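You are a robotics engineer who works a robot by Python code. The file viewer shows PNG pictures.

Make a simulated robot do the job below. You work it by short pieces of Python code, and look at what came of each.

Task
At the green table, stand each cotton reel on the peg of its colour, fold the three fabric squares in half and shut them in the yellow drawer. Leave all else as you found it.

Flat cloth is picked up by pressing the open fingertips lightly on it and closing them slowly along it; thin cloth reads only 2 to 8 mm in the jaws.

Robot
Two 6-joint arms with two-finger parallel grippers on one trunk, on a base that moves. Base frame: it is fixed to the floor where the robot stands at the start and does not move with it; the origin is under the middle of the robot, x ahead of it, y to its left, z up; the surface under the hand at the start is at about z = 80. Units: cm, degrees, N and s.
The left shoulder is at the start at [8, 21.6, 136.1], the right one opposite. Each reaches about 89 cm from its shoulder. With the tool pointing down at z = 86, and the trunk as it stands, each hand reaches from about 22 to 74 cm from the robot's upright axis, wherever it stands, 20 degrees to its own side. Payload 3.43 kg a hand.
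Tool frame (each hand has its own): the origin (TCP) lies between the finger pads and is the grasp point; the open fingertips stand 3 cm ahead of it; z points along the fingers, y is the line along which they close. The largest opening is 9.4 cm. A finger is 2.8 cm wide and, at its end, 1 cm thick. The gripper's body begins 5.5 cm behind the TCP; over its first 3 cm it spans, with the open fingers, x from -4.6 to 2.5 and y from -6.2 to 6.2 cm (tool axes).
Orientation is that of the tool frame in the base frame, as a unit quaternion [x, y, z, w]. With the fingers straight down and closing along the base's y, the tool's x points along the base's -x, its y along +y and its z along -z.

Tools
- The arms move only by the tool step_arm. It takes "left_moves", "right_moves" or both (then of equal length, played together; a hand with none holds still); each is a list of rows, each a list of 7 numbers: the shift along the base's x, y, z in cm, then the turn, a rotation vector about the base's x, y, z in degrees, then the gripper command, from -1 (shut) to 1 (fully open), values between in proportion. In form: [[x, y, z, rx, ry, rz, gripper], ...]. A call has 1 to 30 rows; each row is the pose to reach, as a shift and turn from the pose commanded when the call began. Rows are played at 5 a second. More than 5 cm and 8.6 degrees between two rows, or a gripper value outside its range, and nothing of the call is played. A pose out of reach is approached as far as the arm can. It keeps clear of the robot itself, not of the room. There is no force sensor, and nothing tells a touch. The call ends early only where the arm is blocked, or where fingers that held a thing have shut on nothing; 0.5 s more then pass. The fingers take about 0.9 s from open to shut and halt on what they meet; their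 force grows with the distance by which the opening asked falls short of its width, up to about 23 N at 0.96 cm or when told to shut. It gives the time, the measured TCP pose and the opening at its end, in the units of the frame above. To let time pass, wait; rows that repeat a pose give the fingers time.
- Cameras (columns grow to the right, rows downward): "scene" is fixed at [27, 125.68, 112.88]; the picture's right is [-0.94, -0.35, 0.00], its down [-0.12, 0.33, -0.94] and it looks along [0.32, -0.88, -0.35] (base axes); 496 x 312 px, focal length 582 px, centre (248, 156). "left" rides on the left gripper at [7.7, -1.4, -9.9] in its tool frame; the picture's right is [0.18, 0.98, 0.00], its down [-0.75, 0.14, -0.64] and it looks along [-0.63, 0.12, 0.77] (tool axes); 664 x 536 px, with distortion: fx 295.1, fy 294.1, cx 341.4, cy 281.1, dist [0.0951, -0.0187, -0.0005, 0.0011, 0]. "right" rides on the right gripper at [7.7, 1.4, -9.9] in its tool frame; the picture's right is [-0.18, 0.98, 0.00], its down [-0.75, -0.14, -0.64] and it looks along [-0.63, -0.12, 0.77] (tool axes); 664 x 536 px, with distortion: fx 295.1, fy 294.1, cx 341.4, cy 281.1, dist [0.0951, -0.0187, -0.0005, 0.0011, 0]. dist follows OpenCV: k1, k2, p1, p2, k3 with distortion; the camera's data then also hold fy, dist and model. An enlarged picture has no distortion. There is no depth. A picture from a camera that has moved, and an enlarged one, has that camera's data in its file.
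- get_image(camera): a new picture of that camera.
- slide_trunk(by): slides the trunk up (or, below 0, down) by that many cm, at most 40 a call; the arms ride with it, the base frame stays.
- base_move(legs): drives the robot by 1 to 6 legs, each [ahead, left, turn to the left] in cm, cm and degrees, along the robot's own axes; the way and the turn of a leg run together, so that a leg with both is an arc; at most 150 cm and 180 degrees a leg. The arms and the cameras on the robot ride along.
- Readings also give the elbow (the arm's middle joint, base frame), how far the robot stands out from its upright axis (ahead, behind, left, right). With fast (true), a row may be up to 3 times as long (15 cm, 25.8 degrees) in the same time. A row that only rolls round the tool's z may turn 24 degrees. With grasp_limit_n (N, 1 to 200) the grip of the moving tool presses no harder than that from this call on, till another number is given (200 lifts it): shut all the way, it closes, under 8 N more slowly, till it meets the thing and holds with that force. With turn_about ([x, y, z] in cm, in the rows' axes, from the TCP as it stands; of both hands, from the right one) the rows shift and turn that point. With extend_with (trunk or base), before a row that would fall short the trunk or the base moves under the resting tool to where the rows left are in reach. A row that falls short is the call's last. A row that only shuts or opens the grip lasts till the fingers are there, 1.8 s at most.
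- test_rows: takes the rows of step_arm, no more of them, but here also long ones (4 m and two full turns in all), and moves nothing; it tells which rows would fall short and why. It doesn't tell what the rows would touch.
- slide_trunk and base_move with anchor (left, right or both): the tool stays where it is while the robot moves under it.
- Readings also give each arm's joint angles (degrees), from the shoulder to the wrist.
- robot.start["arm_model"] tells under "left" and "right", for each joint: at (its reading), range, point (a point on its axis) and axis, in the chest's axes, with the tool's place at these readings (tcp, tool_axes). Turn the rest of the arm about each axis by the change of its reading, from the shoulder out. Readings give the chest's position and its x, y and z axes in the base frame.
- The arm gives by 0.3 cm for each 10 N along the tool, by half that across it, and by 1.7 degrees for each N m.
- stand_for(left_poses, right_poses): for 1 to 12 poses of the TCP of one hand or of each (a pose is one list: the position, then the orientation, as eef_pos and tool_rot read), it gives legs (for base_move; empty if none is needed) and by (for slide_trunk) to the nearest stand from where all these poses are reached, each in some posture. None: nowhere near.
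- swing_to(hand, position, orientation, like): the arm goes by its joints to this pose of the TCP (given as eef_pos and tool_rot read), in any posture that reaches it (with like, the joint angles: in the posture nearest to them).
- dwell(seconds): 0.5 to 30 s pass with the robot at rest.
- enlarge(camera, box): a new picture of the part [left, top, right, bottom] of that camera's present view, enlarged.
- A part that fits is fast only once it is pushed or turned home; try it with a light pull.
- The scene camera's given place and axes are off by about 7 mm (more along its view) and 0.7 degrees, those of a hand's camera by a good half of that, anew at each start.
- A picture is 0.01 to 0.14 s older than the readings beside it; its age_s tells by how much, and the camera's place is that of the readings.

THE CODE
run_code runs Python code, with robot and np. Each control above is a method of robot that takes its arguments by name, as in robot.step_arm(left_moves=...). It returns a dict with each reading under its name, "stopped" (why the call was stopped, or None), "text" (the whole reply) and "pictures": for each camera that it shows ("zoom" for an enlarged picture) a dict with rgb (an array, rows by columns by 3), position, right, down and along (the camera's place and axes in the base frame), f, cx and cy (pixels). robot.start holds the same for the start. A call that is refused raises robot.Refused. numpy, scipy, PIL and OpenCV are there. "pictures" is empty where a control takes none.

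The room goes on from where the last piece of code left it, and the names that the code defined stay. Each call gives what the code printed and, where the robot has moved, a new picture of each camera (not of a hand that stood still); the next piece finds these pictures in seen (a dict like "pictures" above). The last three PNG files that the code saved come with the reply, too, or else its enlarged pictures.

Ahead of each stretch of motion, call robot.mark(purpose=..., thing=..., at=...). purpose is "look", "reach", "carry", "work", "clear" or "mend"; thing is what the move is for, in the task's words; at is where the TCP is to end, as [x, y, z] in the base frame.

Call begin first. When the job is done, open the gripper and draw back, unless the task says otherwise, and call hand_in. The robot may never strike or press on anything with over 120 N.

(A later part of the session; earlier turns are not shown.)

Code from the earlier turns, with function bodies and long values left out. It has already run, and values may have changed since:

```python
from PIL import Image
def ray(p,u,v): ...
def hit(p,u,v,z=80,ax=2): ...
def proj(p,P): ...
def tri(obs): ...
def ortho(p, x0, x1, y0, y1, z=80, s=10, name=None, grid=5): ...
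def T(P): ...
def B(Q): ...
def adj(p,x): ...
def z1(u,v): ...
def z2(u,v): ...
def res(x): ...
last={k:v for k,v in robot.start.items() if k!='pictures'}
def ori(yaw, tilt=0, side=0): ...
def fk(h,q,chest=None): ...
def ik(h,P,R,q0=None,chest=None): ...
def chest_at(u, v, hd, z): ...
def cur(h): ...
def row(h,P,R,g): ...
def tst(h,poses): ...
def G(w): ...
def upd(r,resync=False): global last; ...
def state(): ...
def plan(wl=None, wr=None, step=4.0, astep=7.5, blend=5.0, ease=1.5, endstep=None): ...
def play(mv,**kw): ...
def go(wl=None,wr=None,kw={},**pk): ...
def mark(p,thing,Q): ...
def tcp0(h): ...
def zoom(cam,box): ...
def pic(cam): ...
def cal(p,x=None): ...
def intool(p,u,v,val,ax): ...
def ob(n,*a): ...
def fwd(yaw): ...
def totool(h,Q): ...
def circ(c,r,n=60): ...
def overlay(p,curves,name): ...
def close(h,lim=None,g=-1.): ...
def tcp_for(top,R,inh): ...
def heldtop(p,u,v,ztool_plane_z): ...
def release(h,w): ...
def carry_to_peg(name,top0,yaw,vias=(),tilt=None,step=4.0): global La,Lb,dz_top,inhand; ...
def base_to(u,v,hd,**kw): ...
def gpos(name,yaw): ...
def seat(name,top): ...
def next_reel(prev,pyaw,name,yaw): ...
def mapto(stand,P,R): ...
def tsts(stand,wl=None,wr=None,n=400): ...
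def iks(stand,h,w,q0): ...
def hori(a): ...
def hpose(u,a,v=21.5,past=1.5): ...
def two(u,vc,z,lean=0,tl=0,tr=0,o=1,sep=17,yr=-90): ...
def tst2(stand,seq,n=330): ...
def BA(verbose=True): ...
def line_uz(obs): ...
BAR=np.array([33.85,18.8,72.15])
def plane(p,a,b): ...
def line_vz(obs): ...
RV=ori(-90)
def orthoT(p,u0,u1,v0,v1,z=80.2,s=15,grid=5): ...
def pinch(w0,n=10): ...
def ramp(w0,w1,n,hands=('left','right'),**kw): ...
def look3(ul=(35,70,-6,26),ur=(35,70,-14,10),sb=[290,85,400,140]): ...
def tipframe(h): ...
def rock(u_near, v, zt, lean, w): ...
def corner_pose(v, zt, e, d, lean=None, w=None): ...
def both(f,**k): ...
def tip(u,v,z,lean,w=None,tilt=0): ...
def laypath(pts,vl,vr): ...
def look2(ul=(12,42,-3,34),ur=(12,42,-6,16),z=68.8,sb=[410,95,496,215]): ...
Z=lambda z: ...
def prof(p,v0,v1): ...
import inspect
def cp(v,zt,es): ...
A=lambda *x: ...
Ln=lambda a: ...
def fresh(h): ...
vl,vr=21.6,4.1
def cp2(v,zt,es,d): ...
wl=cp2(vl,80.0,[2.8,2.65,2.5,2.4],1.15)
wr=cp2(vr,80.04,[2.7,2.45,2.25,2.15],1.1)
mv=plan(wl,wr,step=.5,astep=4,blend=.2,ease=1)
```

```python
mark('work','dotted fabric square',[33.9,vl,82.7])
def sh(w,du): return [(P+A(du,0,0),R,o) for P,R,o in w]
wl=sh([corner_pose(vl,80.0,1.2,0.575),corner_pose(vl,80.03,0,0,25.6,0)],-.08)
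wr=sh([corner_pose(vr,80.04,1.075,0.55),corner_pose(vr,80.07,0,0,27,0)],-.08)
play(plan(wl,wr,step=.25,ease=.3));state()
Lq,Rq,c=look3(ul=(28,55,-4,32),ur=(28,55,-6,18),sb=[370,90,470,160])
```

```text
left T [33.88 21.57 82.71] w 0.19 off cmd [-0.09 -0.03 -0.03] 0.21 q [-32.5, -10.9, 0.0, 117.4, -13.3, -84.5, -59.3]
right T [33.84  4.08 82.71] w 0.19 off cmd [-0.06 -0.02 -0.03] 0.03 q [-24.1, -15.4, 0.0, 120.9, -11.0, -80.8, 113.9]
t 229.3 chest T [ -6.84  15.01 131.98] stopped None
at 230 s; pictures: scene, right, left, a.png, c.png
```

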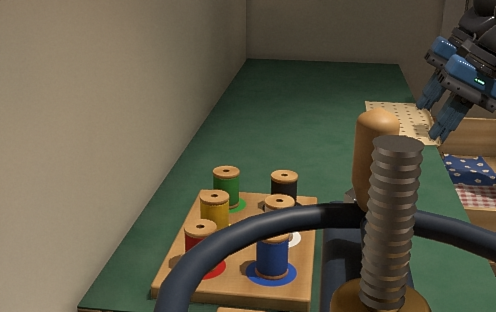

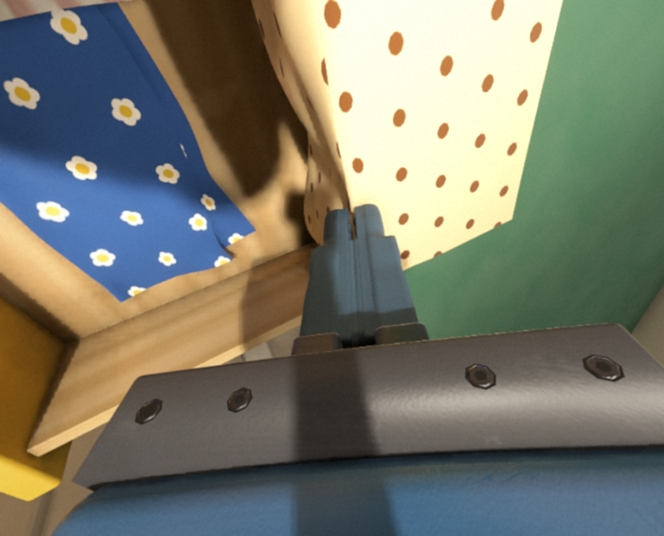

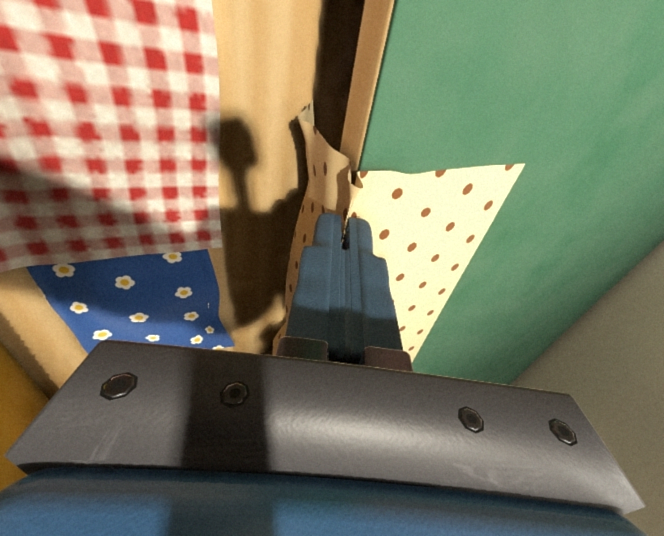

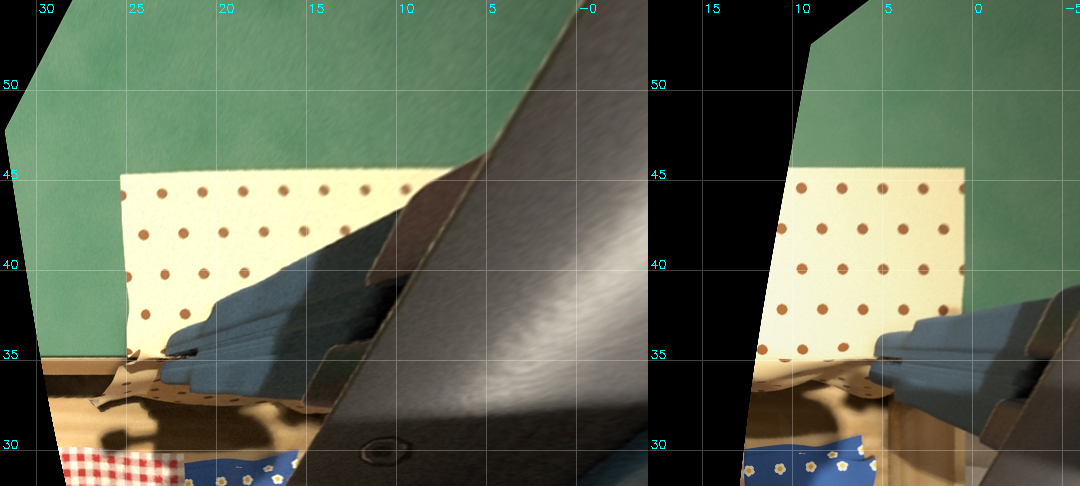

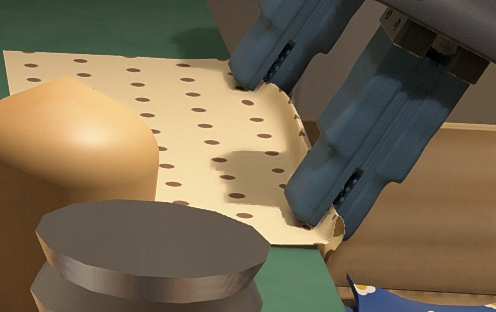

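```python
wl=[tip(34.0,vl+.4,85,24),tip(30.0,vl+1.6,89.6,18)];wr=[tip(34.0,vr+.3,85,24),tip(30.0,vr+1.4,89.6,18)]
vl+=1.6;vr+=1.4
mark('work','dotted fabric square',[29,vl,92.5])
go(wl,wr,step=1.6,astep=4,blend=2.5,ease=1.5);state()
c=zoom('scene',[410,60,496,170]);Image.fromarray(c['rgb']).save('c.png')
l=zoom('left',[250,60,400,240]);r=zoom('right',[230,0,420,240])
Image.fromarray(np.hstack([l['rgb'],r['rgb']])).save('b.png')
```

```text
left T [29.04 23.23 92.46] w 0.19 off cmd [-0.04  0.03  0.01] 0.1 q [-32.3, -9.0, 0.0, 136.4, -10.3, -111.6, -63.2]
right T [29.14  5.49 92.38] w 0.19 off cmd [ 0.07 -0.01 -0.07] 0.28 q [-28.8, -10.4, 0.0, 137.6, -9.4, -111.3, 114.5]
t 231.7 chest T [ -6.79  15.01 131.98] stopped None
at 232 s; pictures: scene, right, left, c.png, b.png
```

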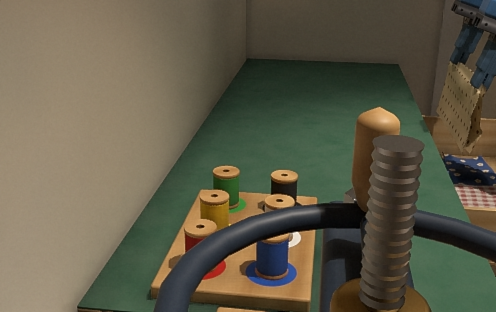

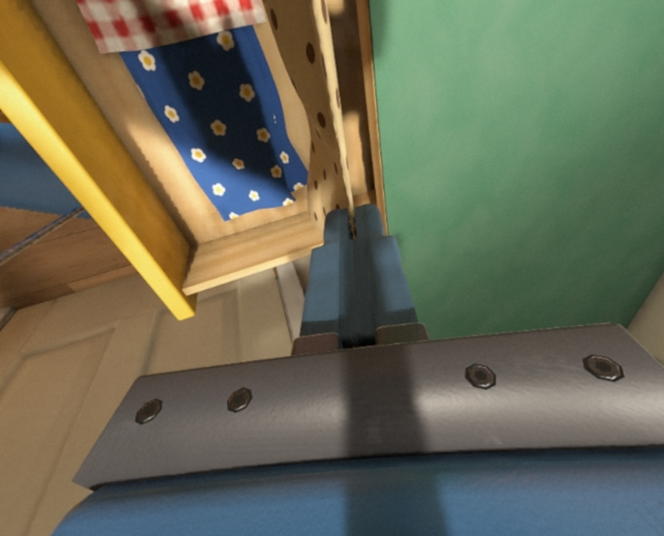

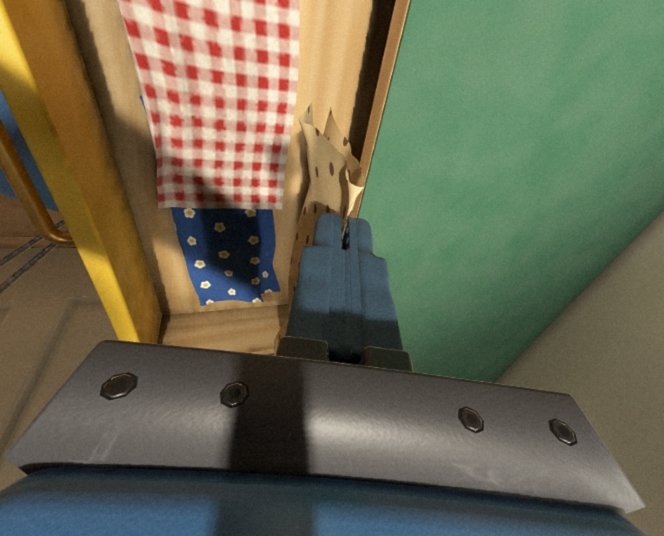

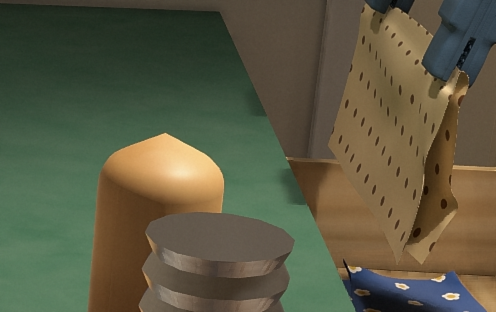

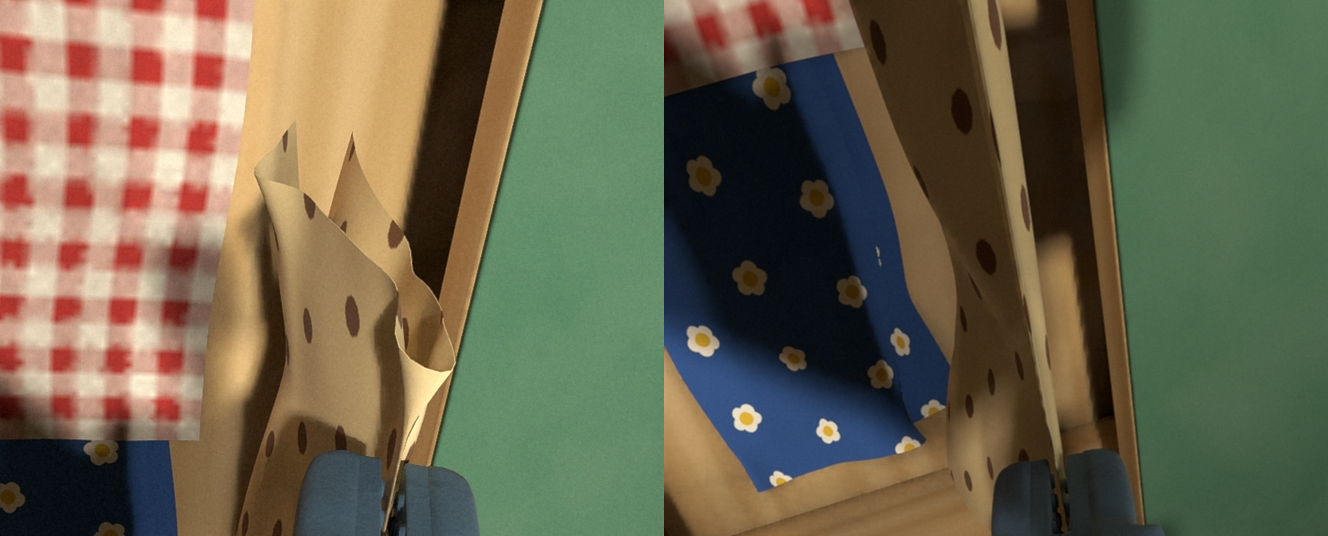

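```python
for a,b in [((400,264),(352,131)),((421,264),(295,121))]:
    P,e=tri([(cal(c),*a),(cal(l),*b)]);print(T(P),e)
o,d=ray(cal(c),329,146);o=T(o);d=T(d);print(o+d*(1.9-o[1])/d[1])
```

```text
[31.82 26.87 79.79] [0.04, 0.04]
[30.63 26.87 79.83] [0.12, 0.12]
[31.84  1.9  79.16]
at 232 s; pictures: none, as the robot has not moved
```

```python
mark('carry','dotted fabric square',[23.2,vl,73.3])
wl,wr=laypath([(32.3,82.5,18),(32.4,78.8,18),(30.0,77.3,17),(27.4,75.0,14),(25.2,72.5,9),(23.4,70.3,4)],vl,vr)
go(wl,wr,step=1.5,astep=4,blend=[2,.8,1.5,1.5,1.5],ease=1.5);state()
Lq,Rq,c=look2(ul=(12,42,0,34),ur=(12,42,-6,20),z=69)
```

```text
left T [23.2  23.19 73.24] w 0.19 off cmd [ 0.01 -0.01 -0.05] 0.31 q [-33.3, -17.1, 0.0, 109.1, -2.0, -88.8, -57.0]
right T [23.26  5.5  73.19] w 0.19 off cmd [ 0.07 -0.   -0.1 ] 0.31 q [-29.9, -18.5, 0.0, 110.2, -2.0, -88.5, 120.2]
t 236.5 chest T [ -6.81  15.02 131.99] stopped None
at 237 s; pictures: scene, right, left, a.png, c.png
```

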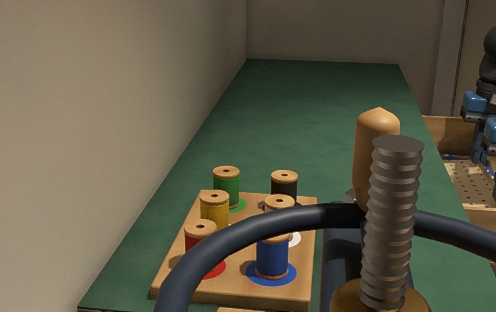

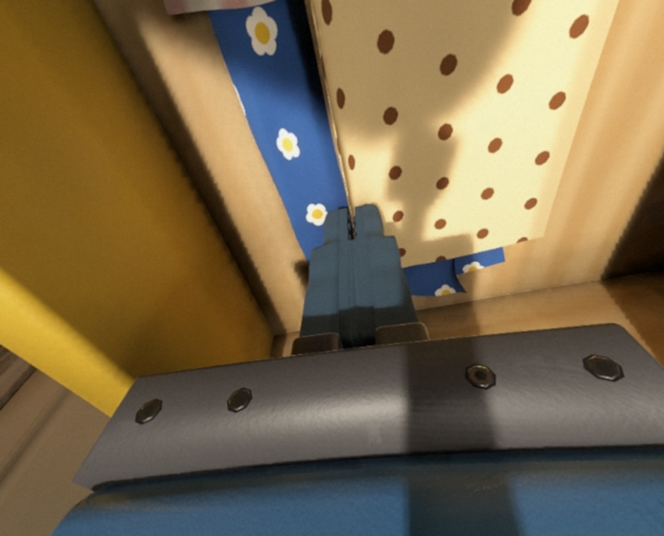

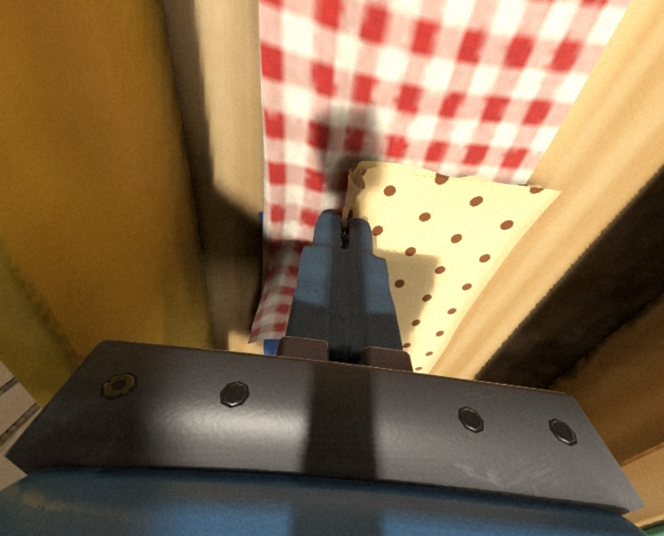

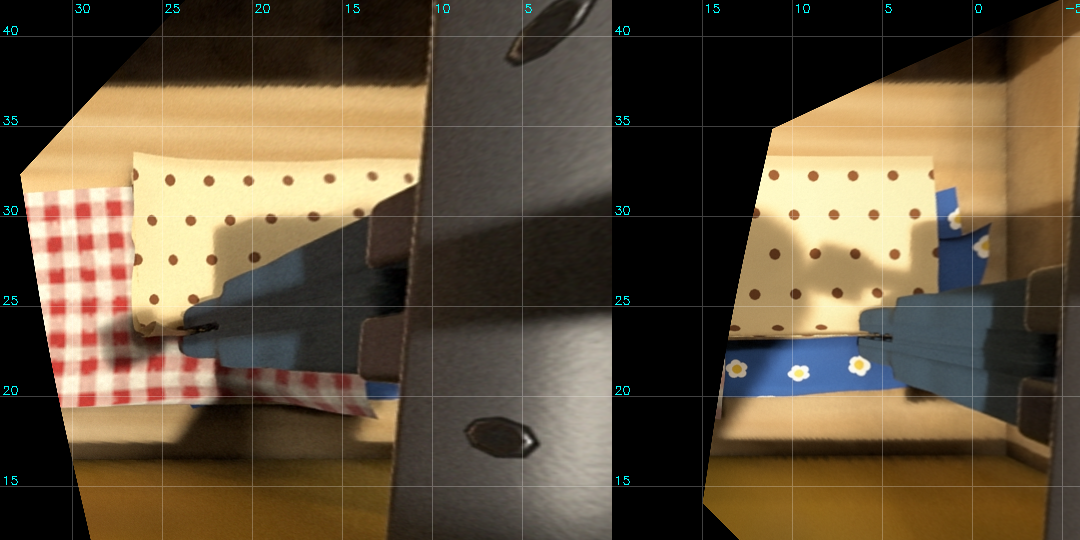

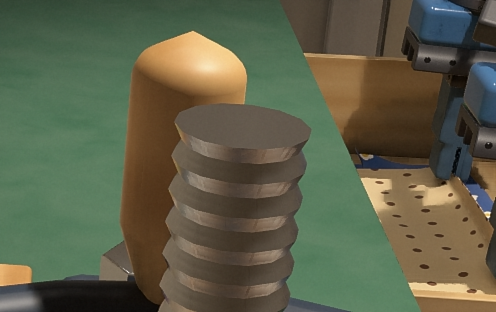

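```python
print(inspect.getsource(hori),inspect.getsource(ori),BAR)
rel=lambda v:[tip(23.0,v,70.3,3,1.2),tip(22.2,v,70.3,2,2.2)]
wl=rel(vl)+[tip(22.2,vl,75,3,2.2),tip(20.5,vl,79.8,5,2.2),tip(12.5,22.9,79.8,4,2.0),tip(11.35,22.8,75.5,1,2.0)]
wl2=wl+[hpose(11.3,1,22.8),hpose(16,15,22.8),hpose(23,28,22.8),hpose(30,38,22.8),hpose(33.95,38,22.8)]
mv=plan(wl2,None,step=4,astep=8,blend=1,ease=.1);print(len(mv['left_moves']),robot.test_rows(**mv)['text'])
wr=rel(vr)+[tip(22.2,vr,75,3,2.2),tip(23,vr-1,81,8,4),tip(24,-3,85,14,7),tip(24,-8,87,16,9.4)]
mv=plan(wl,wr,step=4,astep=8,blend=1,ease=.1);print(len(mv['left_moves']),robot.test_rows(**mv)['text'])
```

```text
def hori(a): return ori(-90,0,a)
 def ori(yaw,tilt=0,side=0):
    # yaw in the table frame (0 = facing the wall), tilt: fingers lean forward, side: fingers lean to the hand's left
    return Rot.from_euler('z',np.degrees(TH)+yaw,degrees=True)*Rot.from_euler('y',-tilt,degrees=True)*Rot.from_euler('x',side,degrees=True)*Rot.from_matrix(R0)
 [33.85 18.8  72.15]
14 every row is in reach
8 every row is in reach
at 237 s; pictures: scene
```

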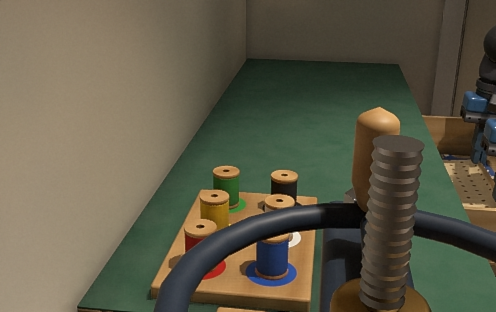

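```python
mark('clear','dotted fabric square',[21.5,vl,82.7])
play(plan(rel(vl),rel(vr),step=.4,ease=.3))
wl=[tip(22.2,vl,75,3,2.2),tip(21.5,vl,79.8,5,2.2)];wr=[tip(22.2,vr,75,3,2.2),tip(22.6,vr-.5,80.5,7,3)]
go(wl,wr,step=2.5,blend=2);state()
Lq,Rq,c=look2(ul=(12,42,0,34),ur=(12,42,-6,20),z=69.1)
```

```text
left T [21.19 23.2  82.72] w 2.21 off cmd [-0.05 -0.   -0.07] 0.2 q [-36.5, -19.3, 0.0, 127.9, -2.9, -104.6, -54.7]
right T [22.31  4.95 83.44] w 2.88 off cmd [ 0.07 -0.05 -0.04] 0.14 q [-31.3, -21.0, 0.0, 130.2, -3.7, -103.1, 120.7]
t 239.5 chest T [ -6.79  15.   131.98] stopped None
at 239 s; pictures: scene, right, left, a.png, c.png
```

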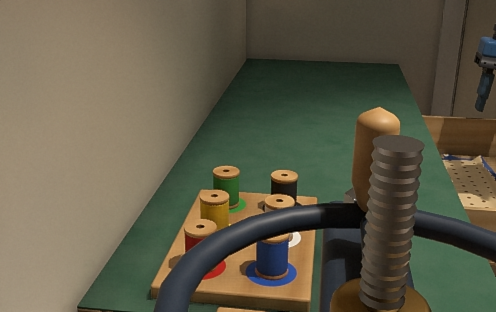

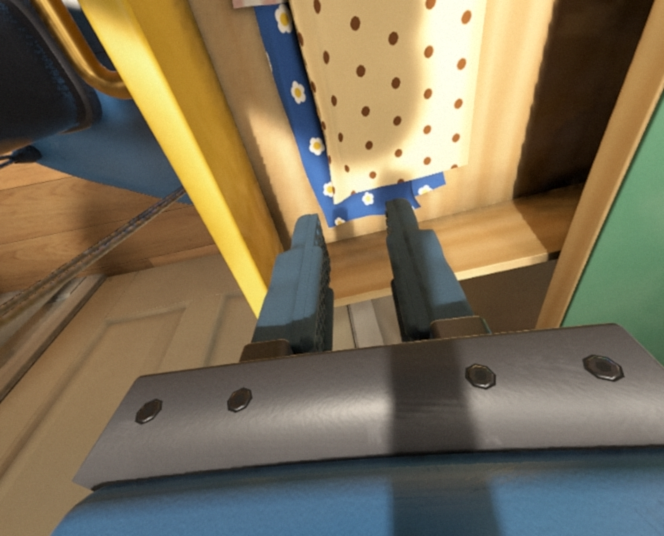

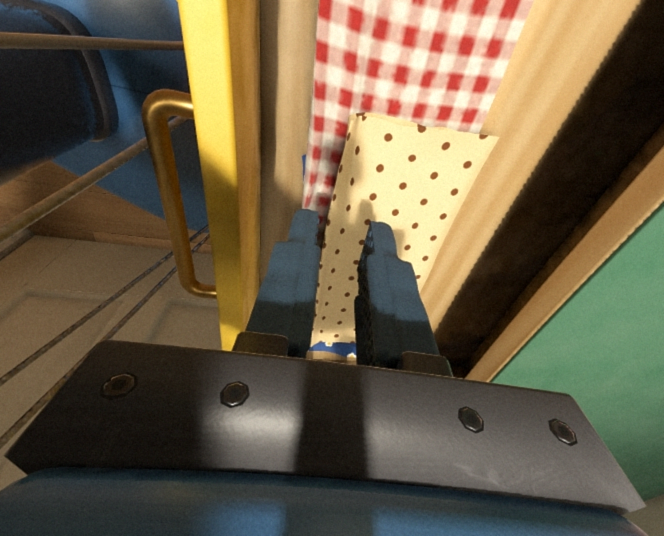

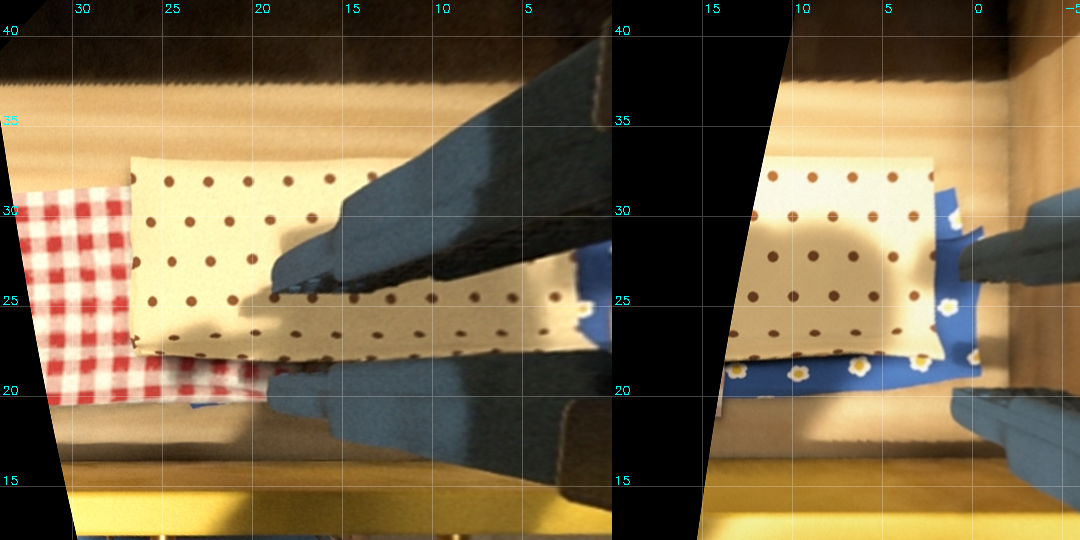

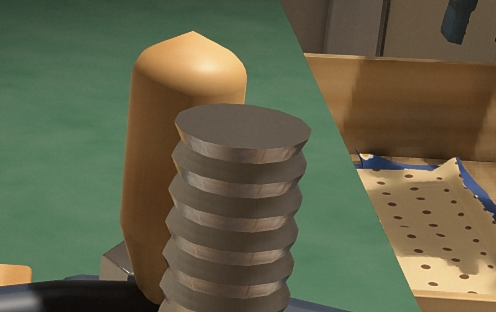

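```python
c=zoom('scene',[440,145,496,200]);Image.fromarray(c['rgb']).save('c.png')
l=zoom('left',[290,90,430,230]);r=zoom('right',[270,100,490,260])
Image.fromarray(np.hstack([l['rgb'],r['rgb']])).save('b.png')
```

```text
at 239 s; pictures: c.png, b.png
```

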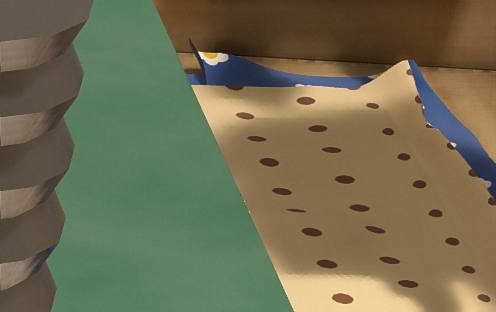

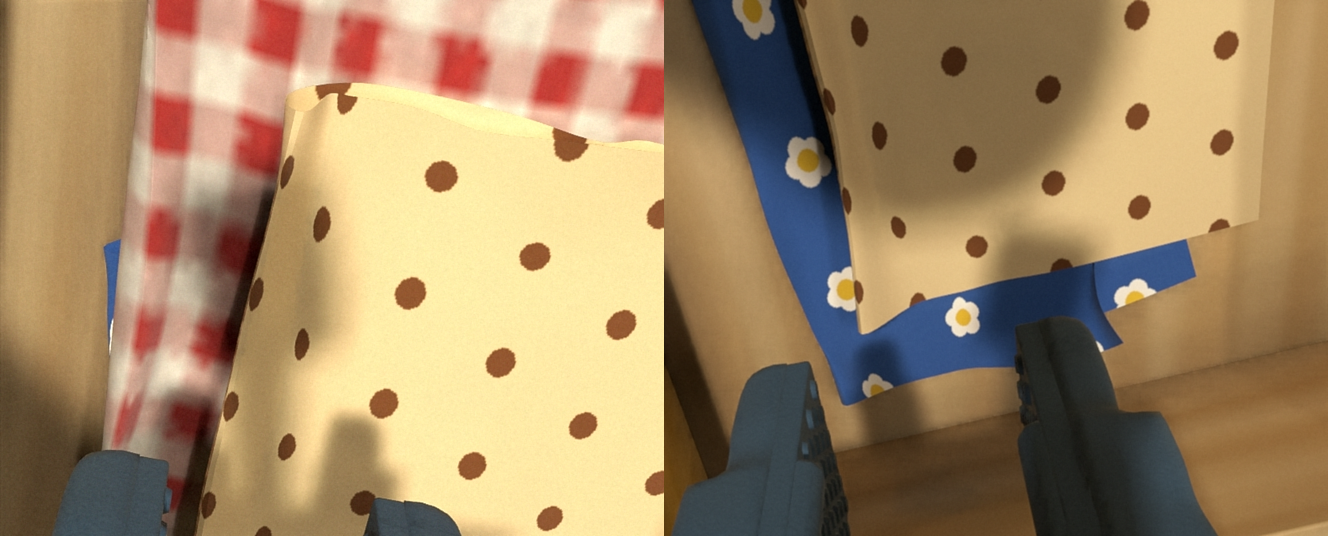

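```python
for a,b in [((410,60),(862-664,333)),((192,39),(1122-664,343))]:
    P,e=tri([(cal(c),*a),(cal(r),*b)]);print(T(P),e)
# bar position from the left camera
for px in [(160,130),(172,200),(186,270)]:
    print(T(hit(cal(Lq),*px,z=72.15)))
```

```text
[22.2   2.1  70.42] [0.1, 0.1]
[29.3  -0.17 69.92] [0.07, 0.07]
[11.3  24.18 72.15]
[11.17 19.89 72.15]
[11.2  13.89 72.15]
at 239 s; pictures: none, as the robot has not moved
```

```python
P,R,_=hpose(11.25,1,22.8)
wl=[tip(12.2,22.9,80.2,4,2.0),tip(11.25,22.8,76,1,2.0),(P,R,2.0)]
wr=[tip(23,-1,84,12,6),tip(23.5,-6,86.5,15,8.5),tip(23.5,-8,87,16,9.4)]
mark('reach','yellow drawer',P)
go(wl,wr,step=2.2,blend=[3,1.5],ease=2);state()
l=zoom('left',[230,110,460,330]);Image.fromarray(l['rgb']).save('b.png')
```

```text
left T [11.15 22.82 73.6 ] w 2.21 off cmd [-0.08  0.02 -0.05] 0.23 q [-55.2, -29.6, 0.0, 118.1, -0.8, -88.1, -35.0]
right T [22.69 -8.   89.83] w 9.41 off cmd [ 0.02 -0.   -0.05] 0.24 q [6.2, -28.7, 0.0, 145.7, 1.9, -101.2, 84.8]
t 242.2 chest T [ -6.83  15.02 131.98] stopped None
at 242 s; pictures: scene, right, left, b.png
```

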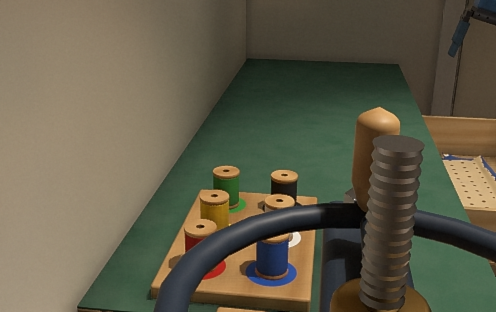

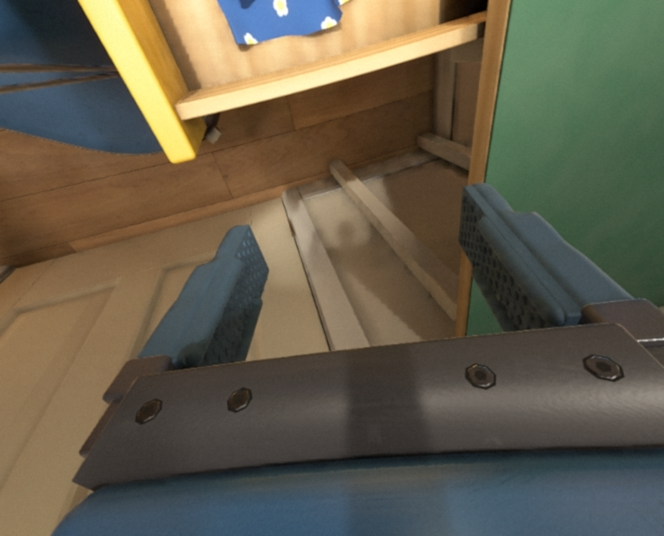

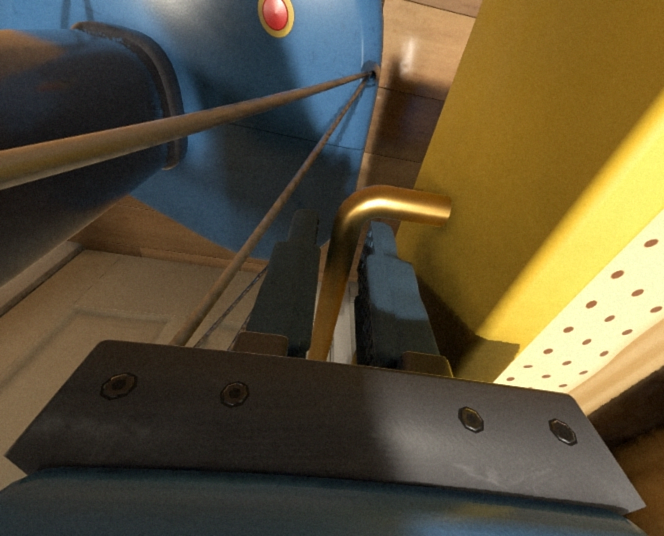

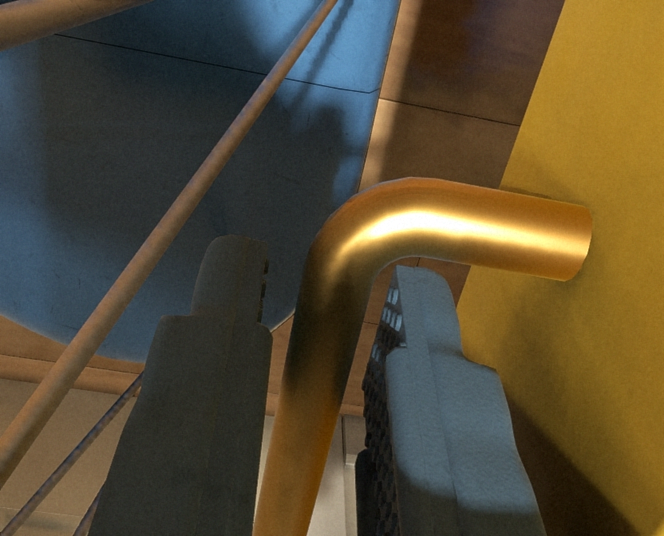

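```python
Pe=hpose(33.95,38,22.8)[0]
mark('work','yellow drawer',Pe)
close('left');print(last['left'] if isinstance(last,dict) and 'left' in last else '');state()
wl=[(p,R,None) for p,R,_ in [hpose(16,15,22.8),hpose(23,28,22.8),hpose(30,38,22.8),hpose(33.95,38,22.8)]]
go(wl,None,step=1.6,astep=4.5,blend=1.5,ease=2.5);state()
l=zoom('left',[200,60,520,360]);Image.fromarray(l['rgb']).save('b.png')
```

```text
left T [11.22 22.8  73.6 ] w 1.18 off cmd [ 0.    0.   -0.05] 0.39 q [-55.1, -29.6, 0.0, 118.1, -0.9, -88.0, -34.8]
right T [22.73 -8.   89.82] w 9.41 off cmd [ 0.06 -0.   -0.06] 0.24 q [6.1, -28.7, 0.0, 145.7, 1.8, -101.1, 84.9]
t 243.0 chest T [ -6.78  15.01 131.98] stopped None
left T [32.68 22.85 73.16] w 1.18 off cmd [-0.34  0.05 -0.17] 0.54 q [-36.4, -17.8, 0.0, 101.8, -26.3, -55.1, -44.0]
right T [22.67 -7.97 89.84] w 9.41 off cmd [-0.    0.03 -0.04] 0.2 q [6.1, -28.7, 0.0, 145.7, 1.8, -101.1, 84.9]
t 246.7 chest T [ -6.87  15.05 131.98] stopped None
at 247 s; pictures: scene, left, b.png
```

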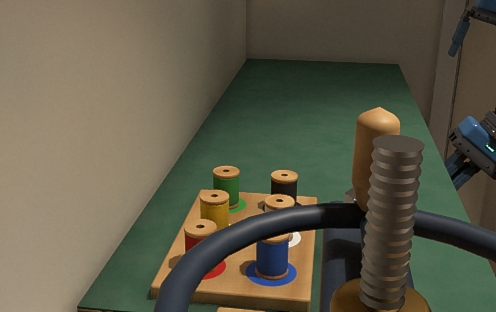

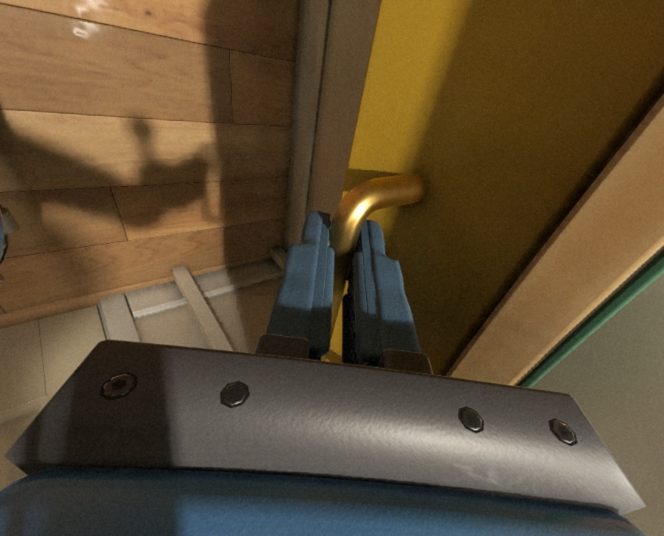

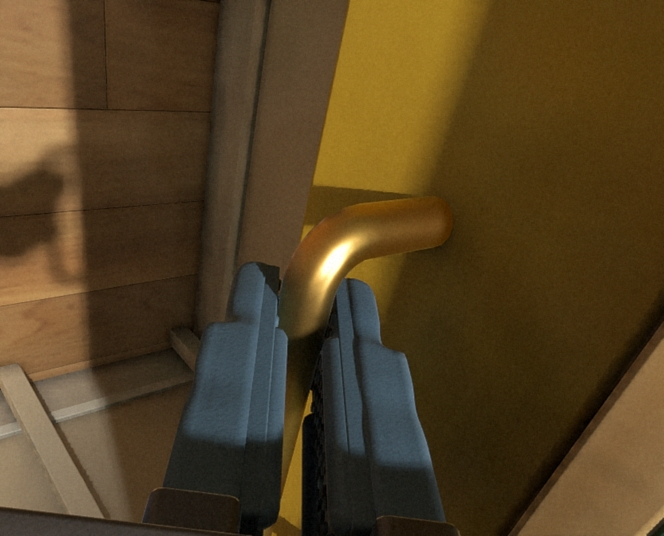

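```python
for px in [(312,275),(306,310),(290,420),(285,460),(432,222),(448,222)]:
    print(px,T(hit(cal(l),*px,z=72.15)).round(2))
Lq=fresh('left')
def ln(a,b): return np.linspace(A(*a),A(*b),20)
overlay(l,[ln((33.85,12,72.15),(33.85,25.5,72.15)),ln((33.85,25.5,72.15),(37.4,25.5,72.15)),ln((37.4,0,77.2),(37.4,40,77.2))],'b.png')
```

```text
(312, 275) [33.38 24.94 72.15]
(306, 310) [33.44 24.04 72.15]
(290, 420) [33.8  20.47 72.15]
(285, 460) [33.99 18.78 72.15]
(432, 222) [36.95 25.79 72.15]
(448, 222) [37.6  25.72 72.15]
at 247 s; pictures: b.png
```

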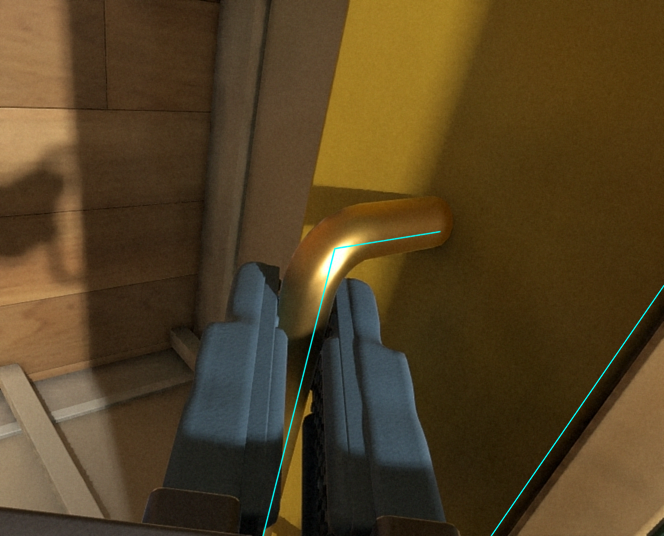

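```python
p,R,_=hpose(34.35,38,22.8);mark('work','yellow drawer',p)
go([(p,R,None)],None,step=.3,ease=.3);state()
l=zoom('left',[200,60,520,360])
overlay(l,[ln((33.85,12,72.15),(33.85,25.5,72.15)),ln((33.85,25.5,72.15),(37.4,25.5,72.15)),ln((37.4,0,77.2),(37.4,40,77.2))],'b.png')
```

```text
left T [33.01 22.86 73.16] w 1.18 off cmd [-0.42  0.06 -0.17] 0.41 q [-35.8, -17.4, 0.0, 101.5, -26.0, -54.9, -44.6]
right T [22.66 -8.02 89.84] w 9.41 off cmd [-0.02 -0.02 -0.04] 0.2 q [6.1, -28.7, 0.0, 145.7, 1.8, -101.1, 84.9]
t 247.4 chest T [ -6.88  15.   131.98] stopped None
at 247 s; pictures: scene, left, b.png
```

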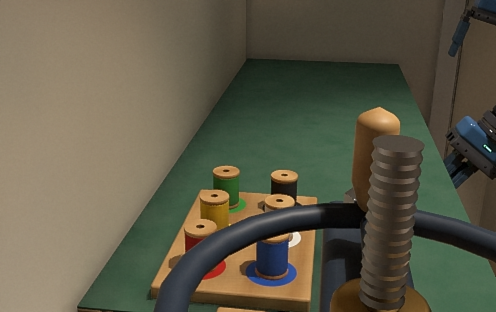

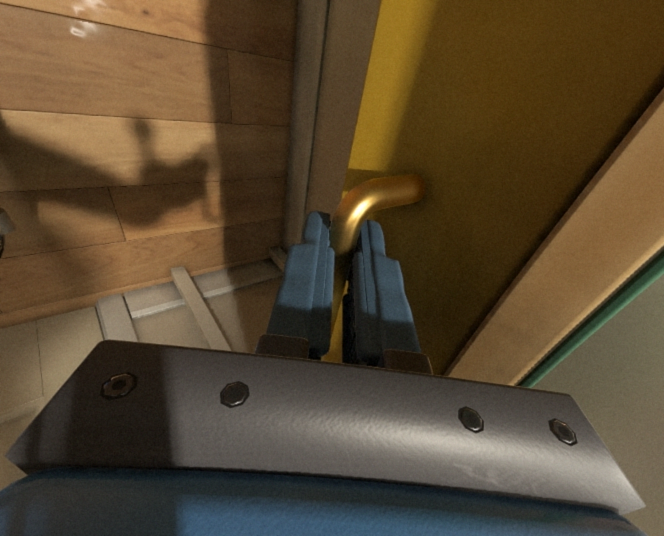

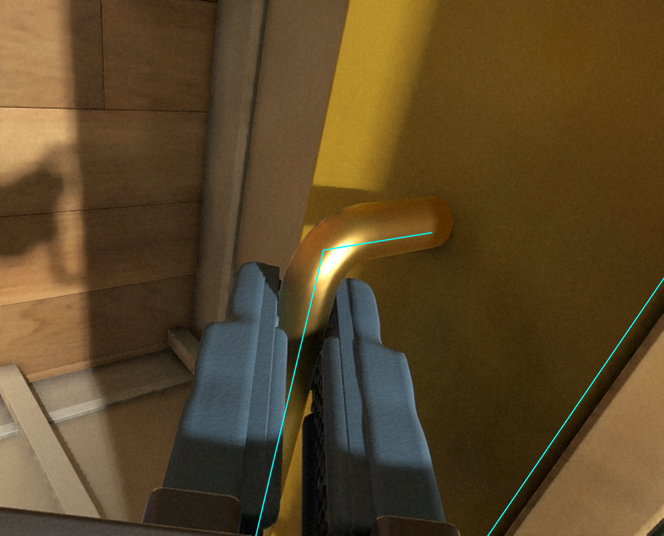

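```python
p,R,_=hpose(33.92,38,22.8);zt=T(R.apply([0,0,1]))
Pend=A(23,30,89)
mark('clear','yellow drawer',Pend)
play(plan([(p,R,2.8)],None,step=.3,ease=.2))
wl=[(p-zt*6,R,2.8),(A(24,25,83),Ln(28),6),(Pend,Ln(18),9.4)]
go(wl,None,step=2.8,astep=6,blend=3,ease=1.5);state()
c=zoom('scene',[140,150,340,312]);Image.fromarray(c['rgb']).save('c.png')
Lq=fresh('left')
overlay(Lq,[ln((33.85,12,72.15),(33.85,25.5,72.15)),ln((33.85,25.5,72.15),(37.4,25.5,72.15))],'b.png')
```

```text
left T [22.97 30.   88.96] w 9.38 off cmd [-0.03  0.   -0.04] 0.24 q [-23.7, -27.2, 0.0, 142.8, -7.3, -99.0, -69.0]
right T [22.71 -8.   89.82] w 9.41 off cmd [ 0.04  0.   -0.06] 0.24 q [6.1, -28.7, 0.0, 145.7, 1.8, -101.1, 84.9]
t 250.8 chest T [ -6.8   15.01 131.98] stopped None
at 251 s; pictures: scene, left, c.png, b.png
```

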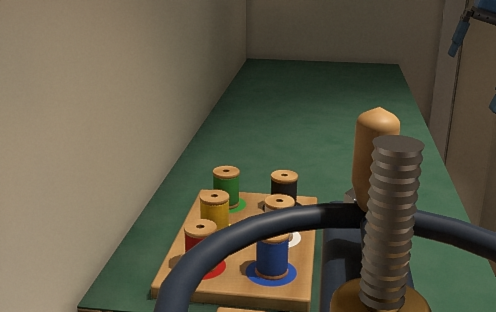

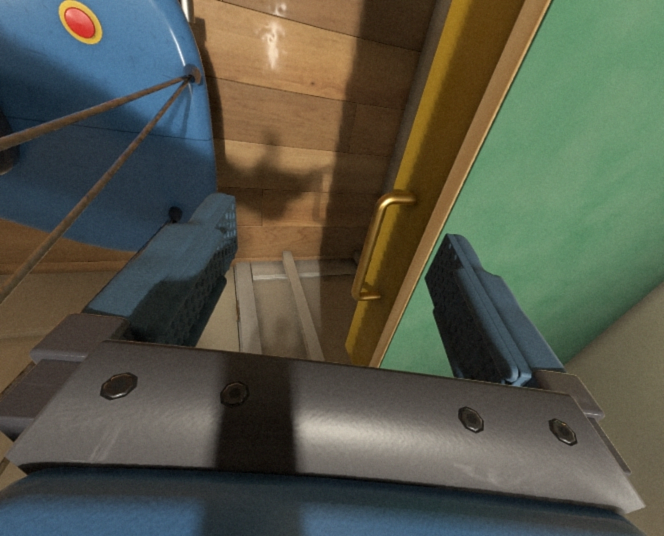

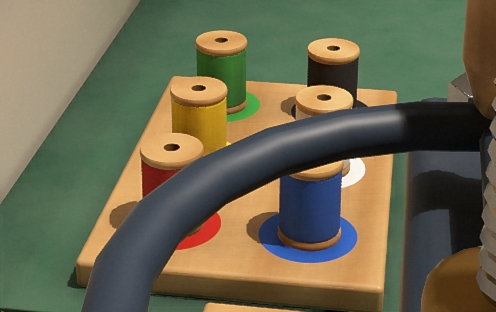

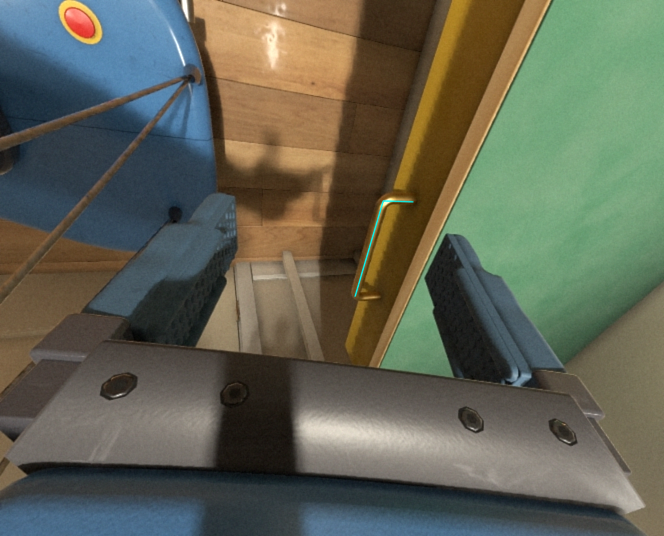

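Request:
hand_in()

```text
Handed in.
```

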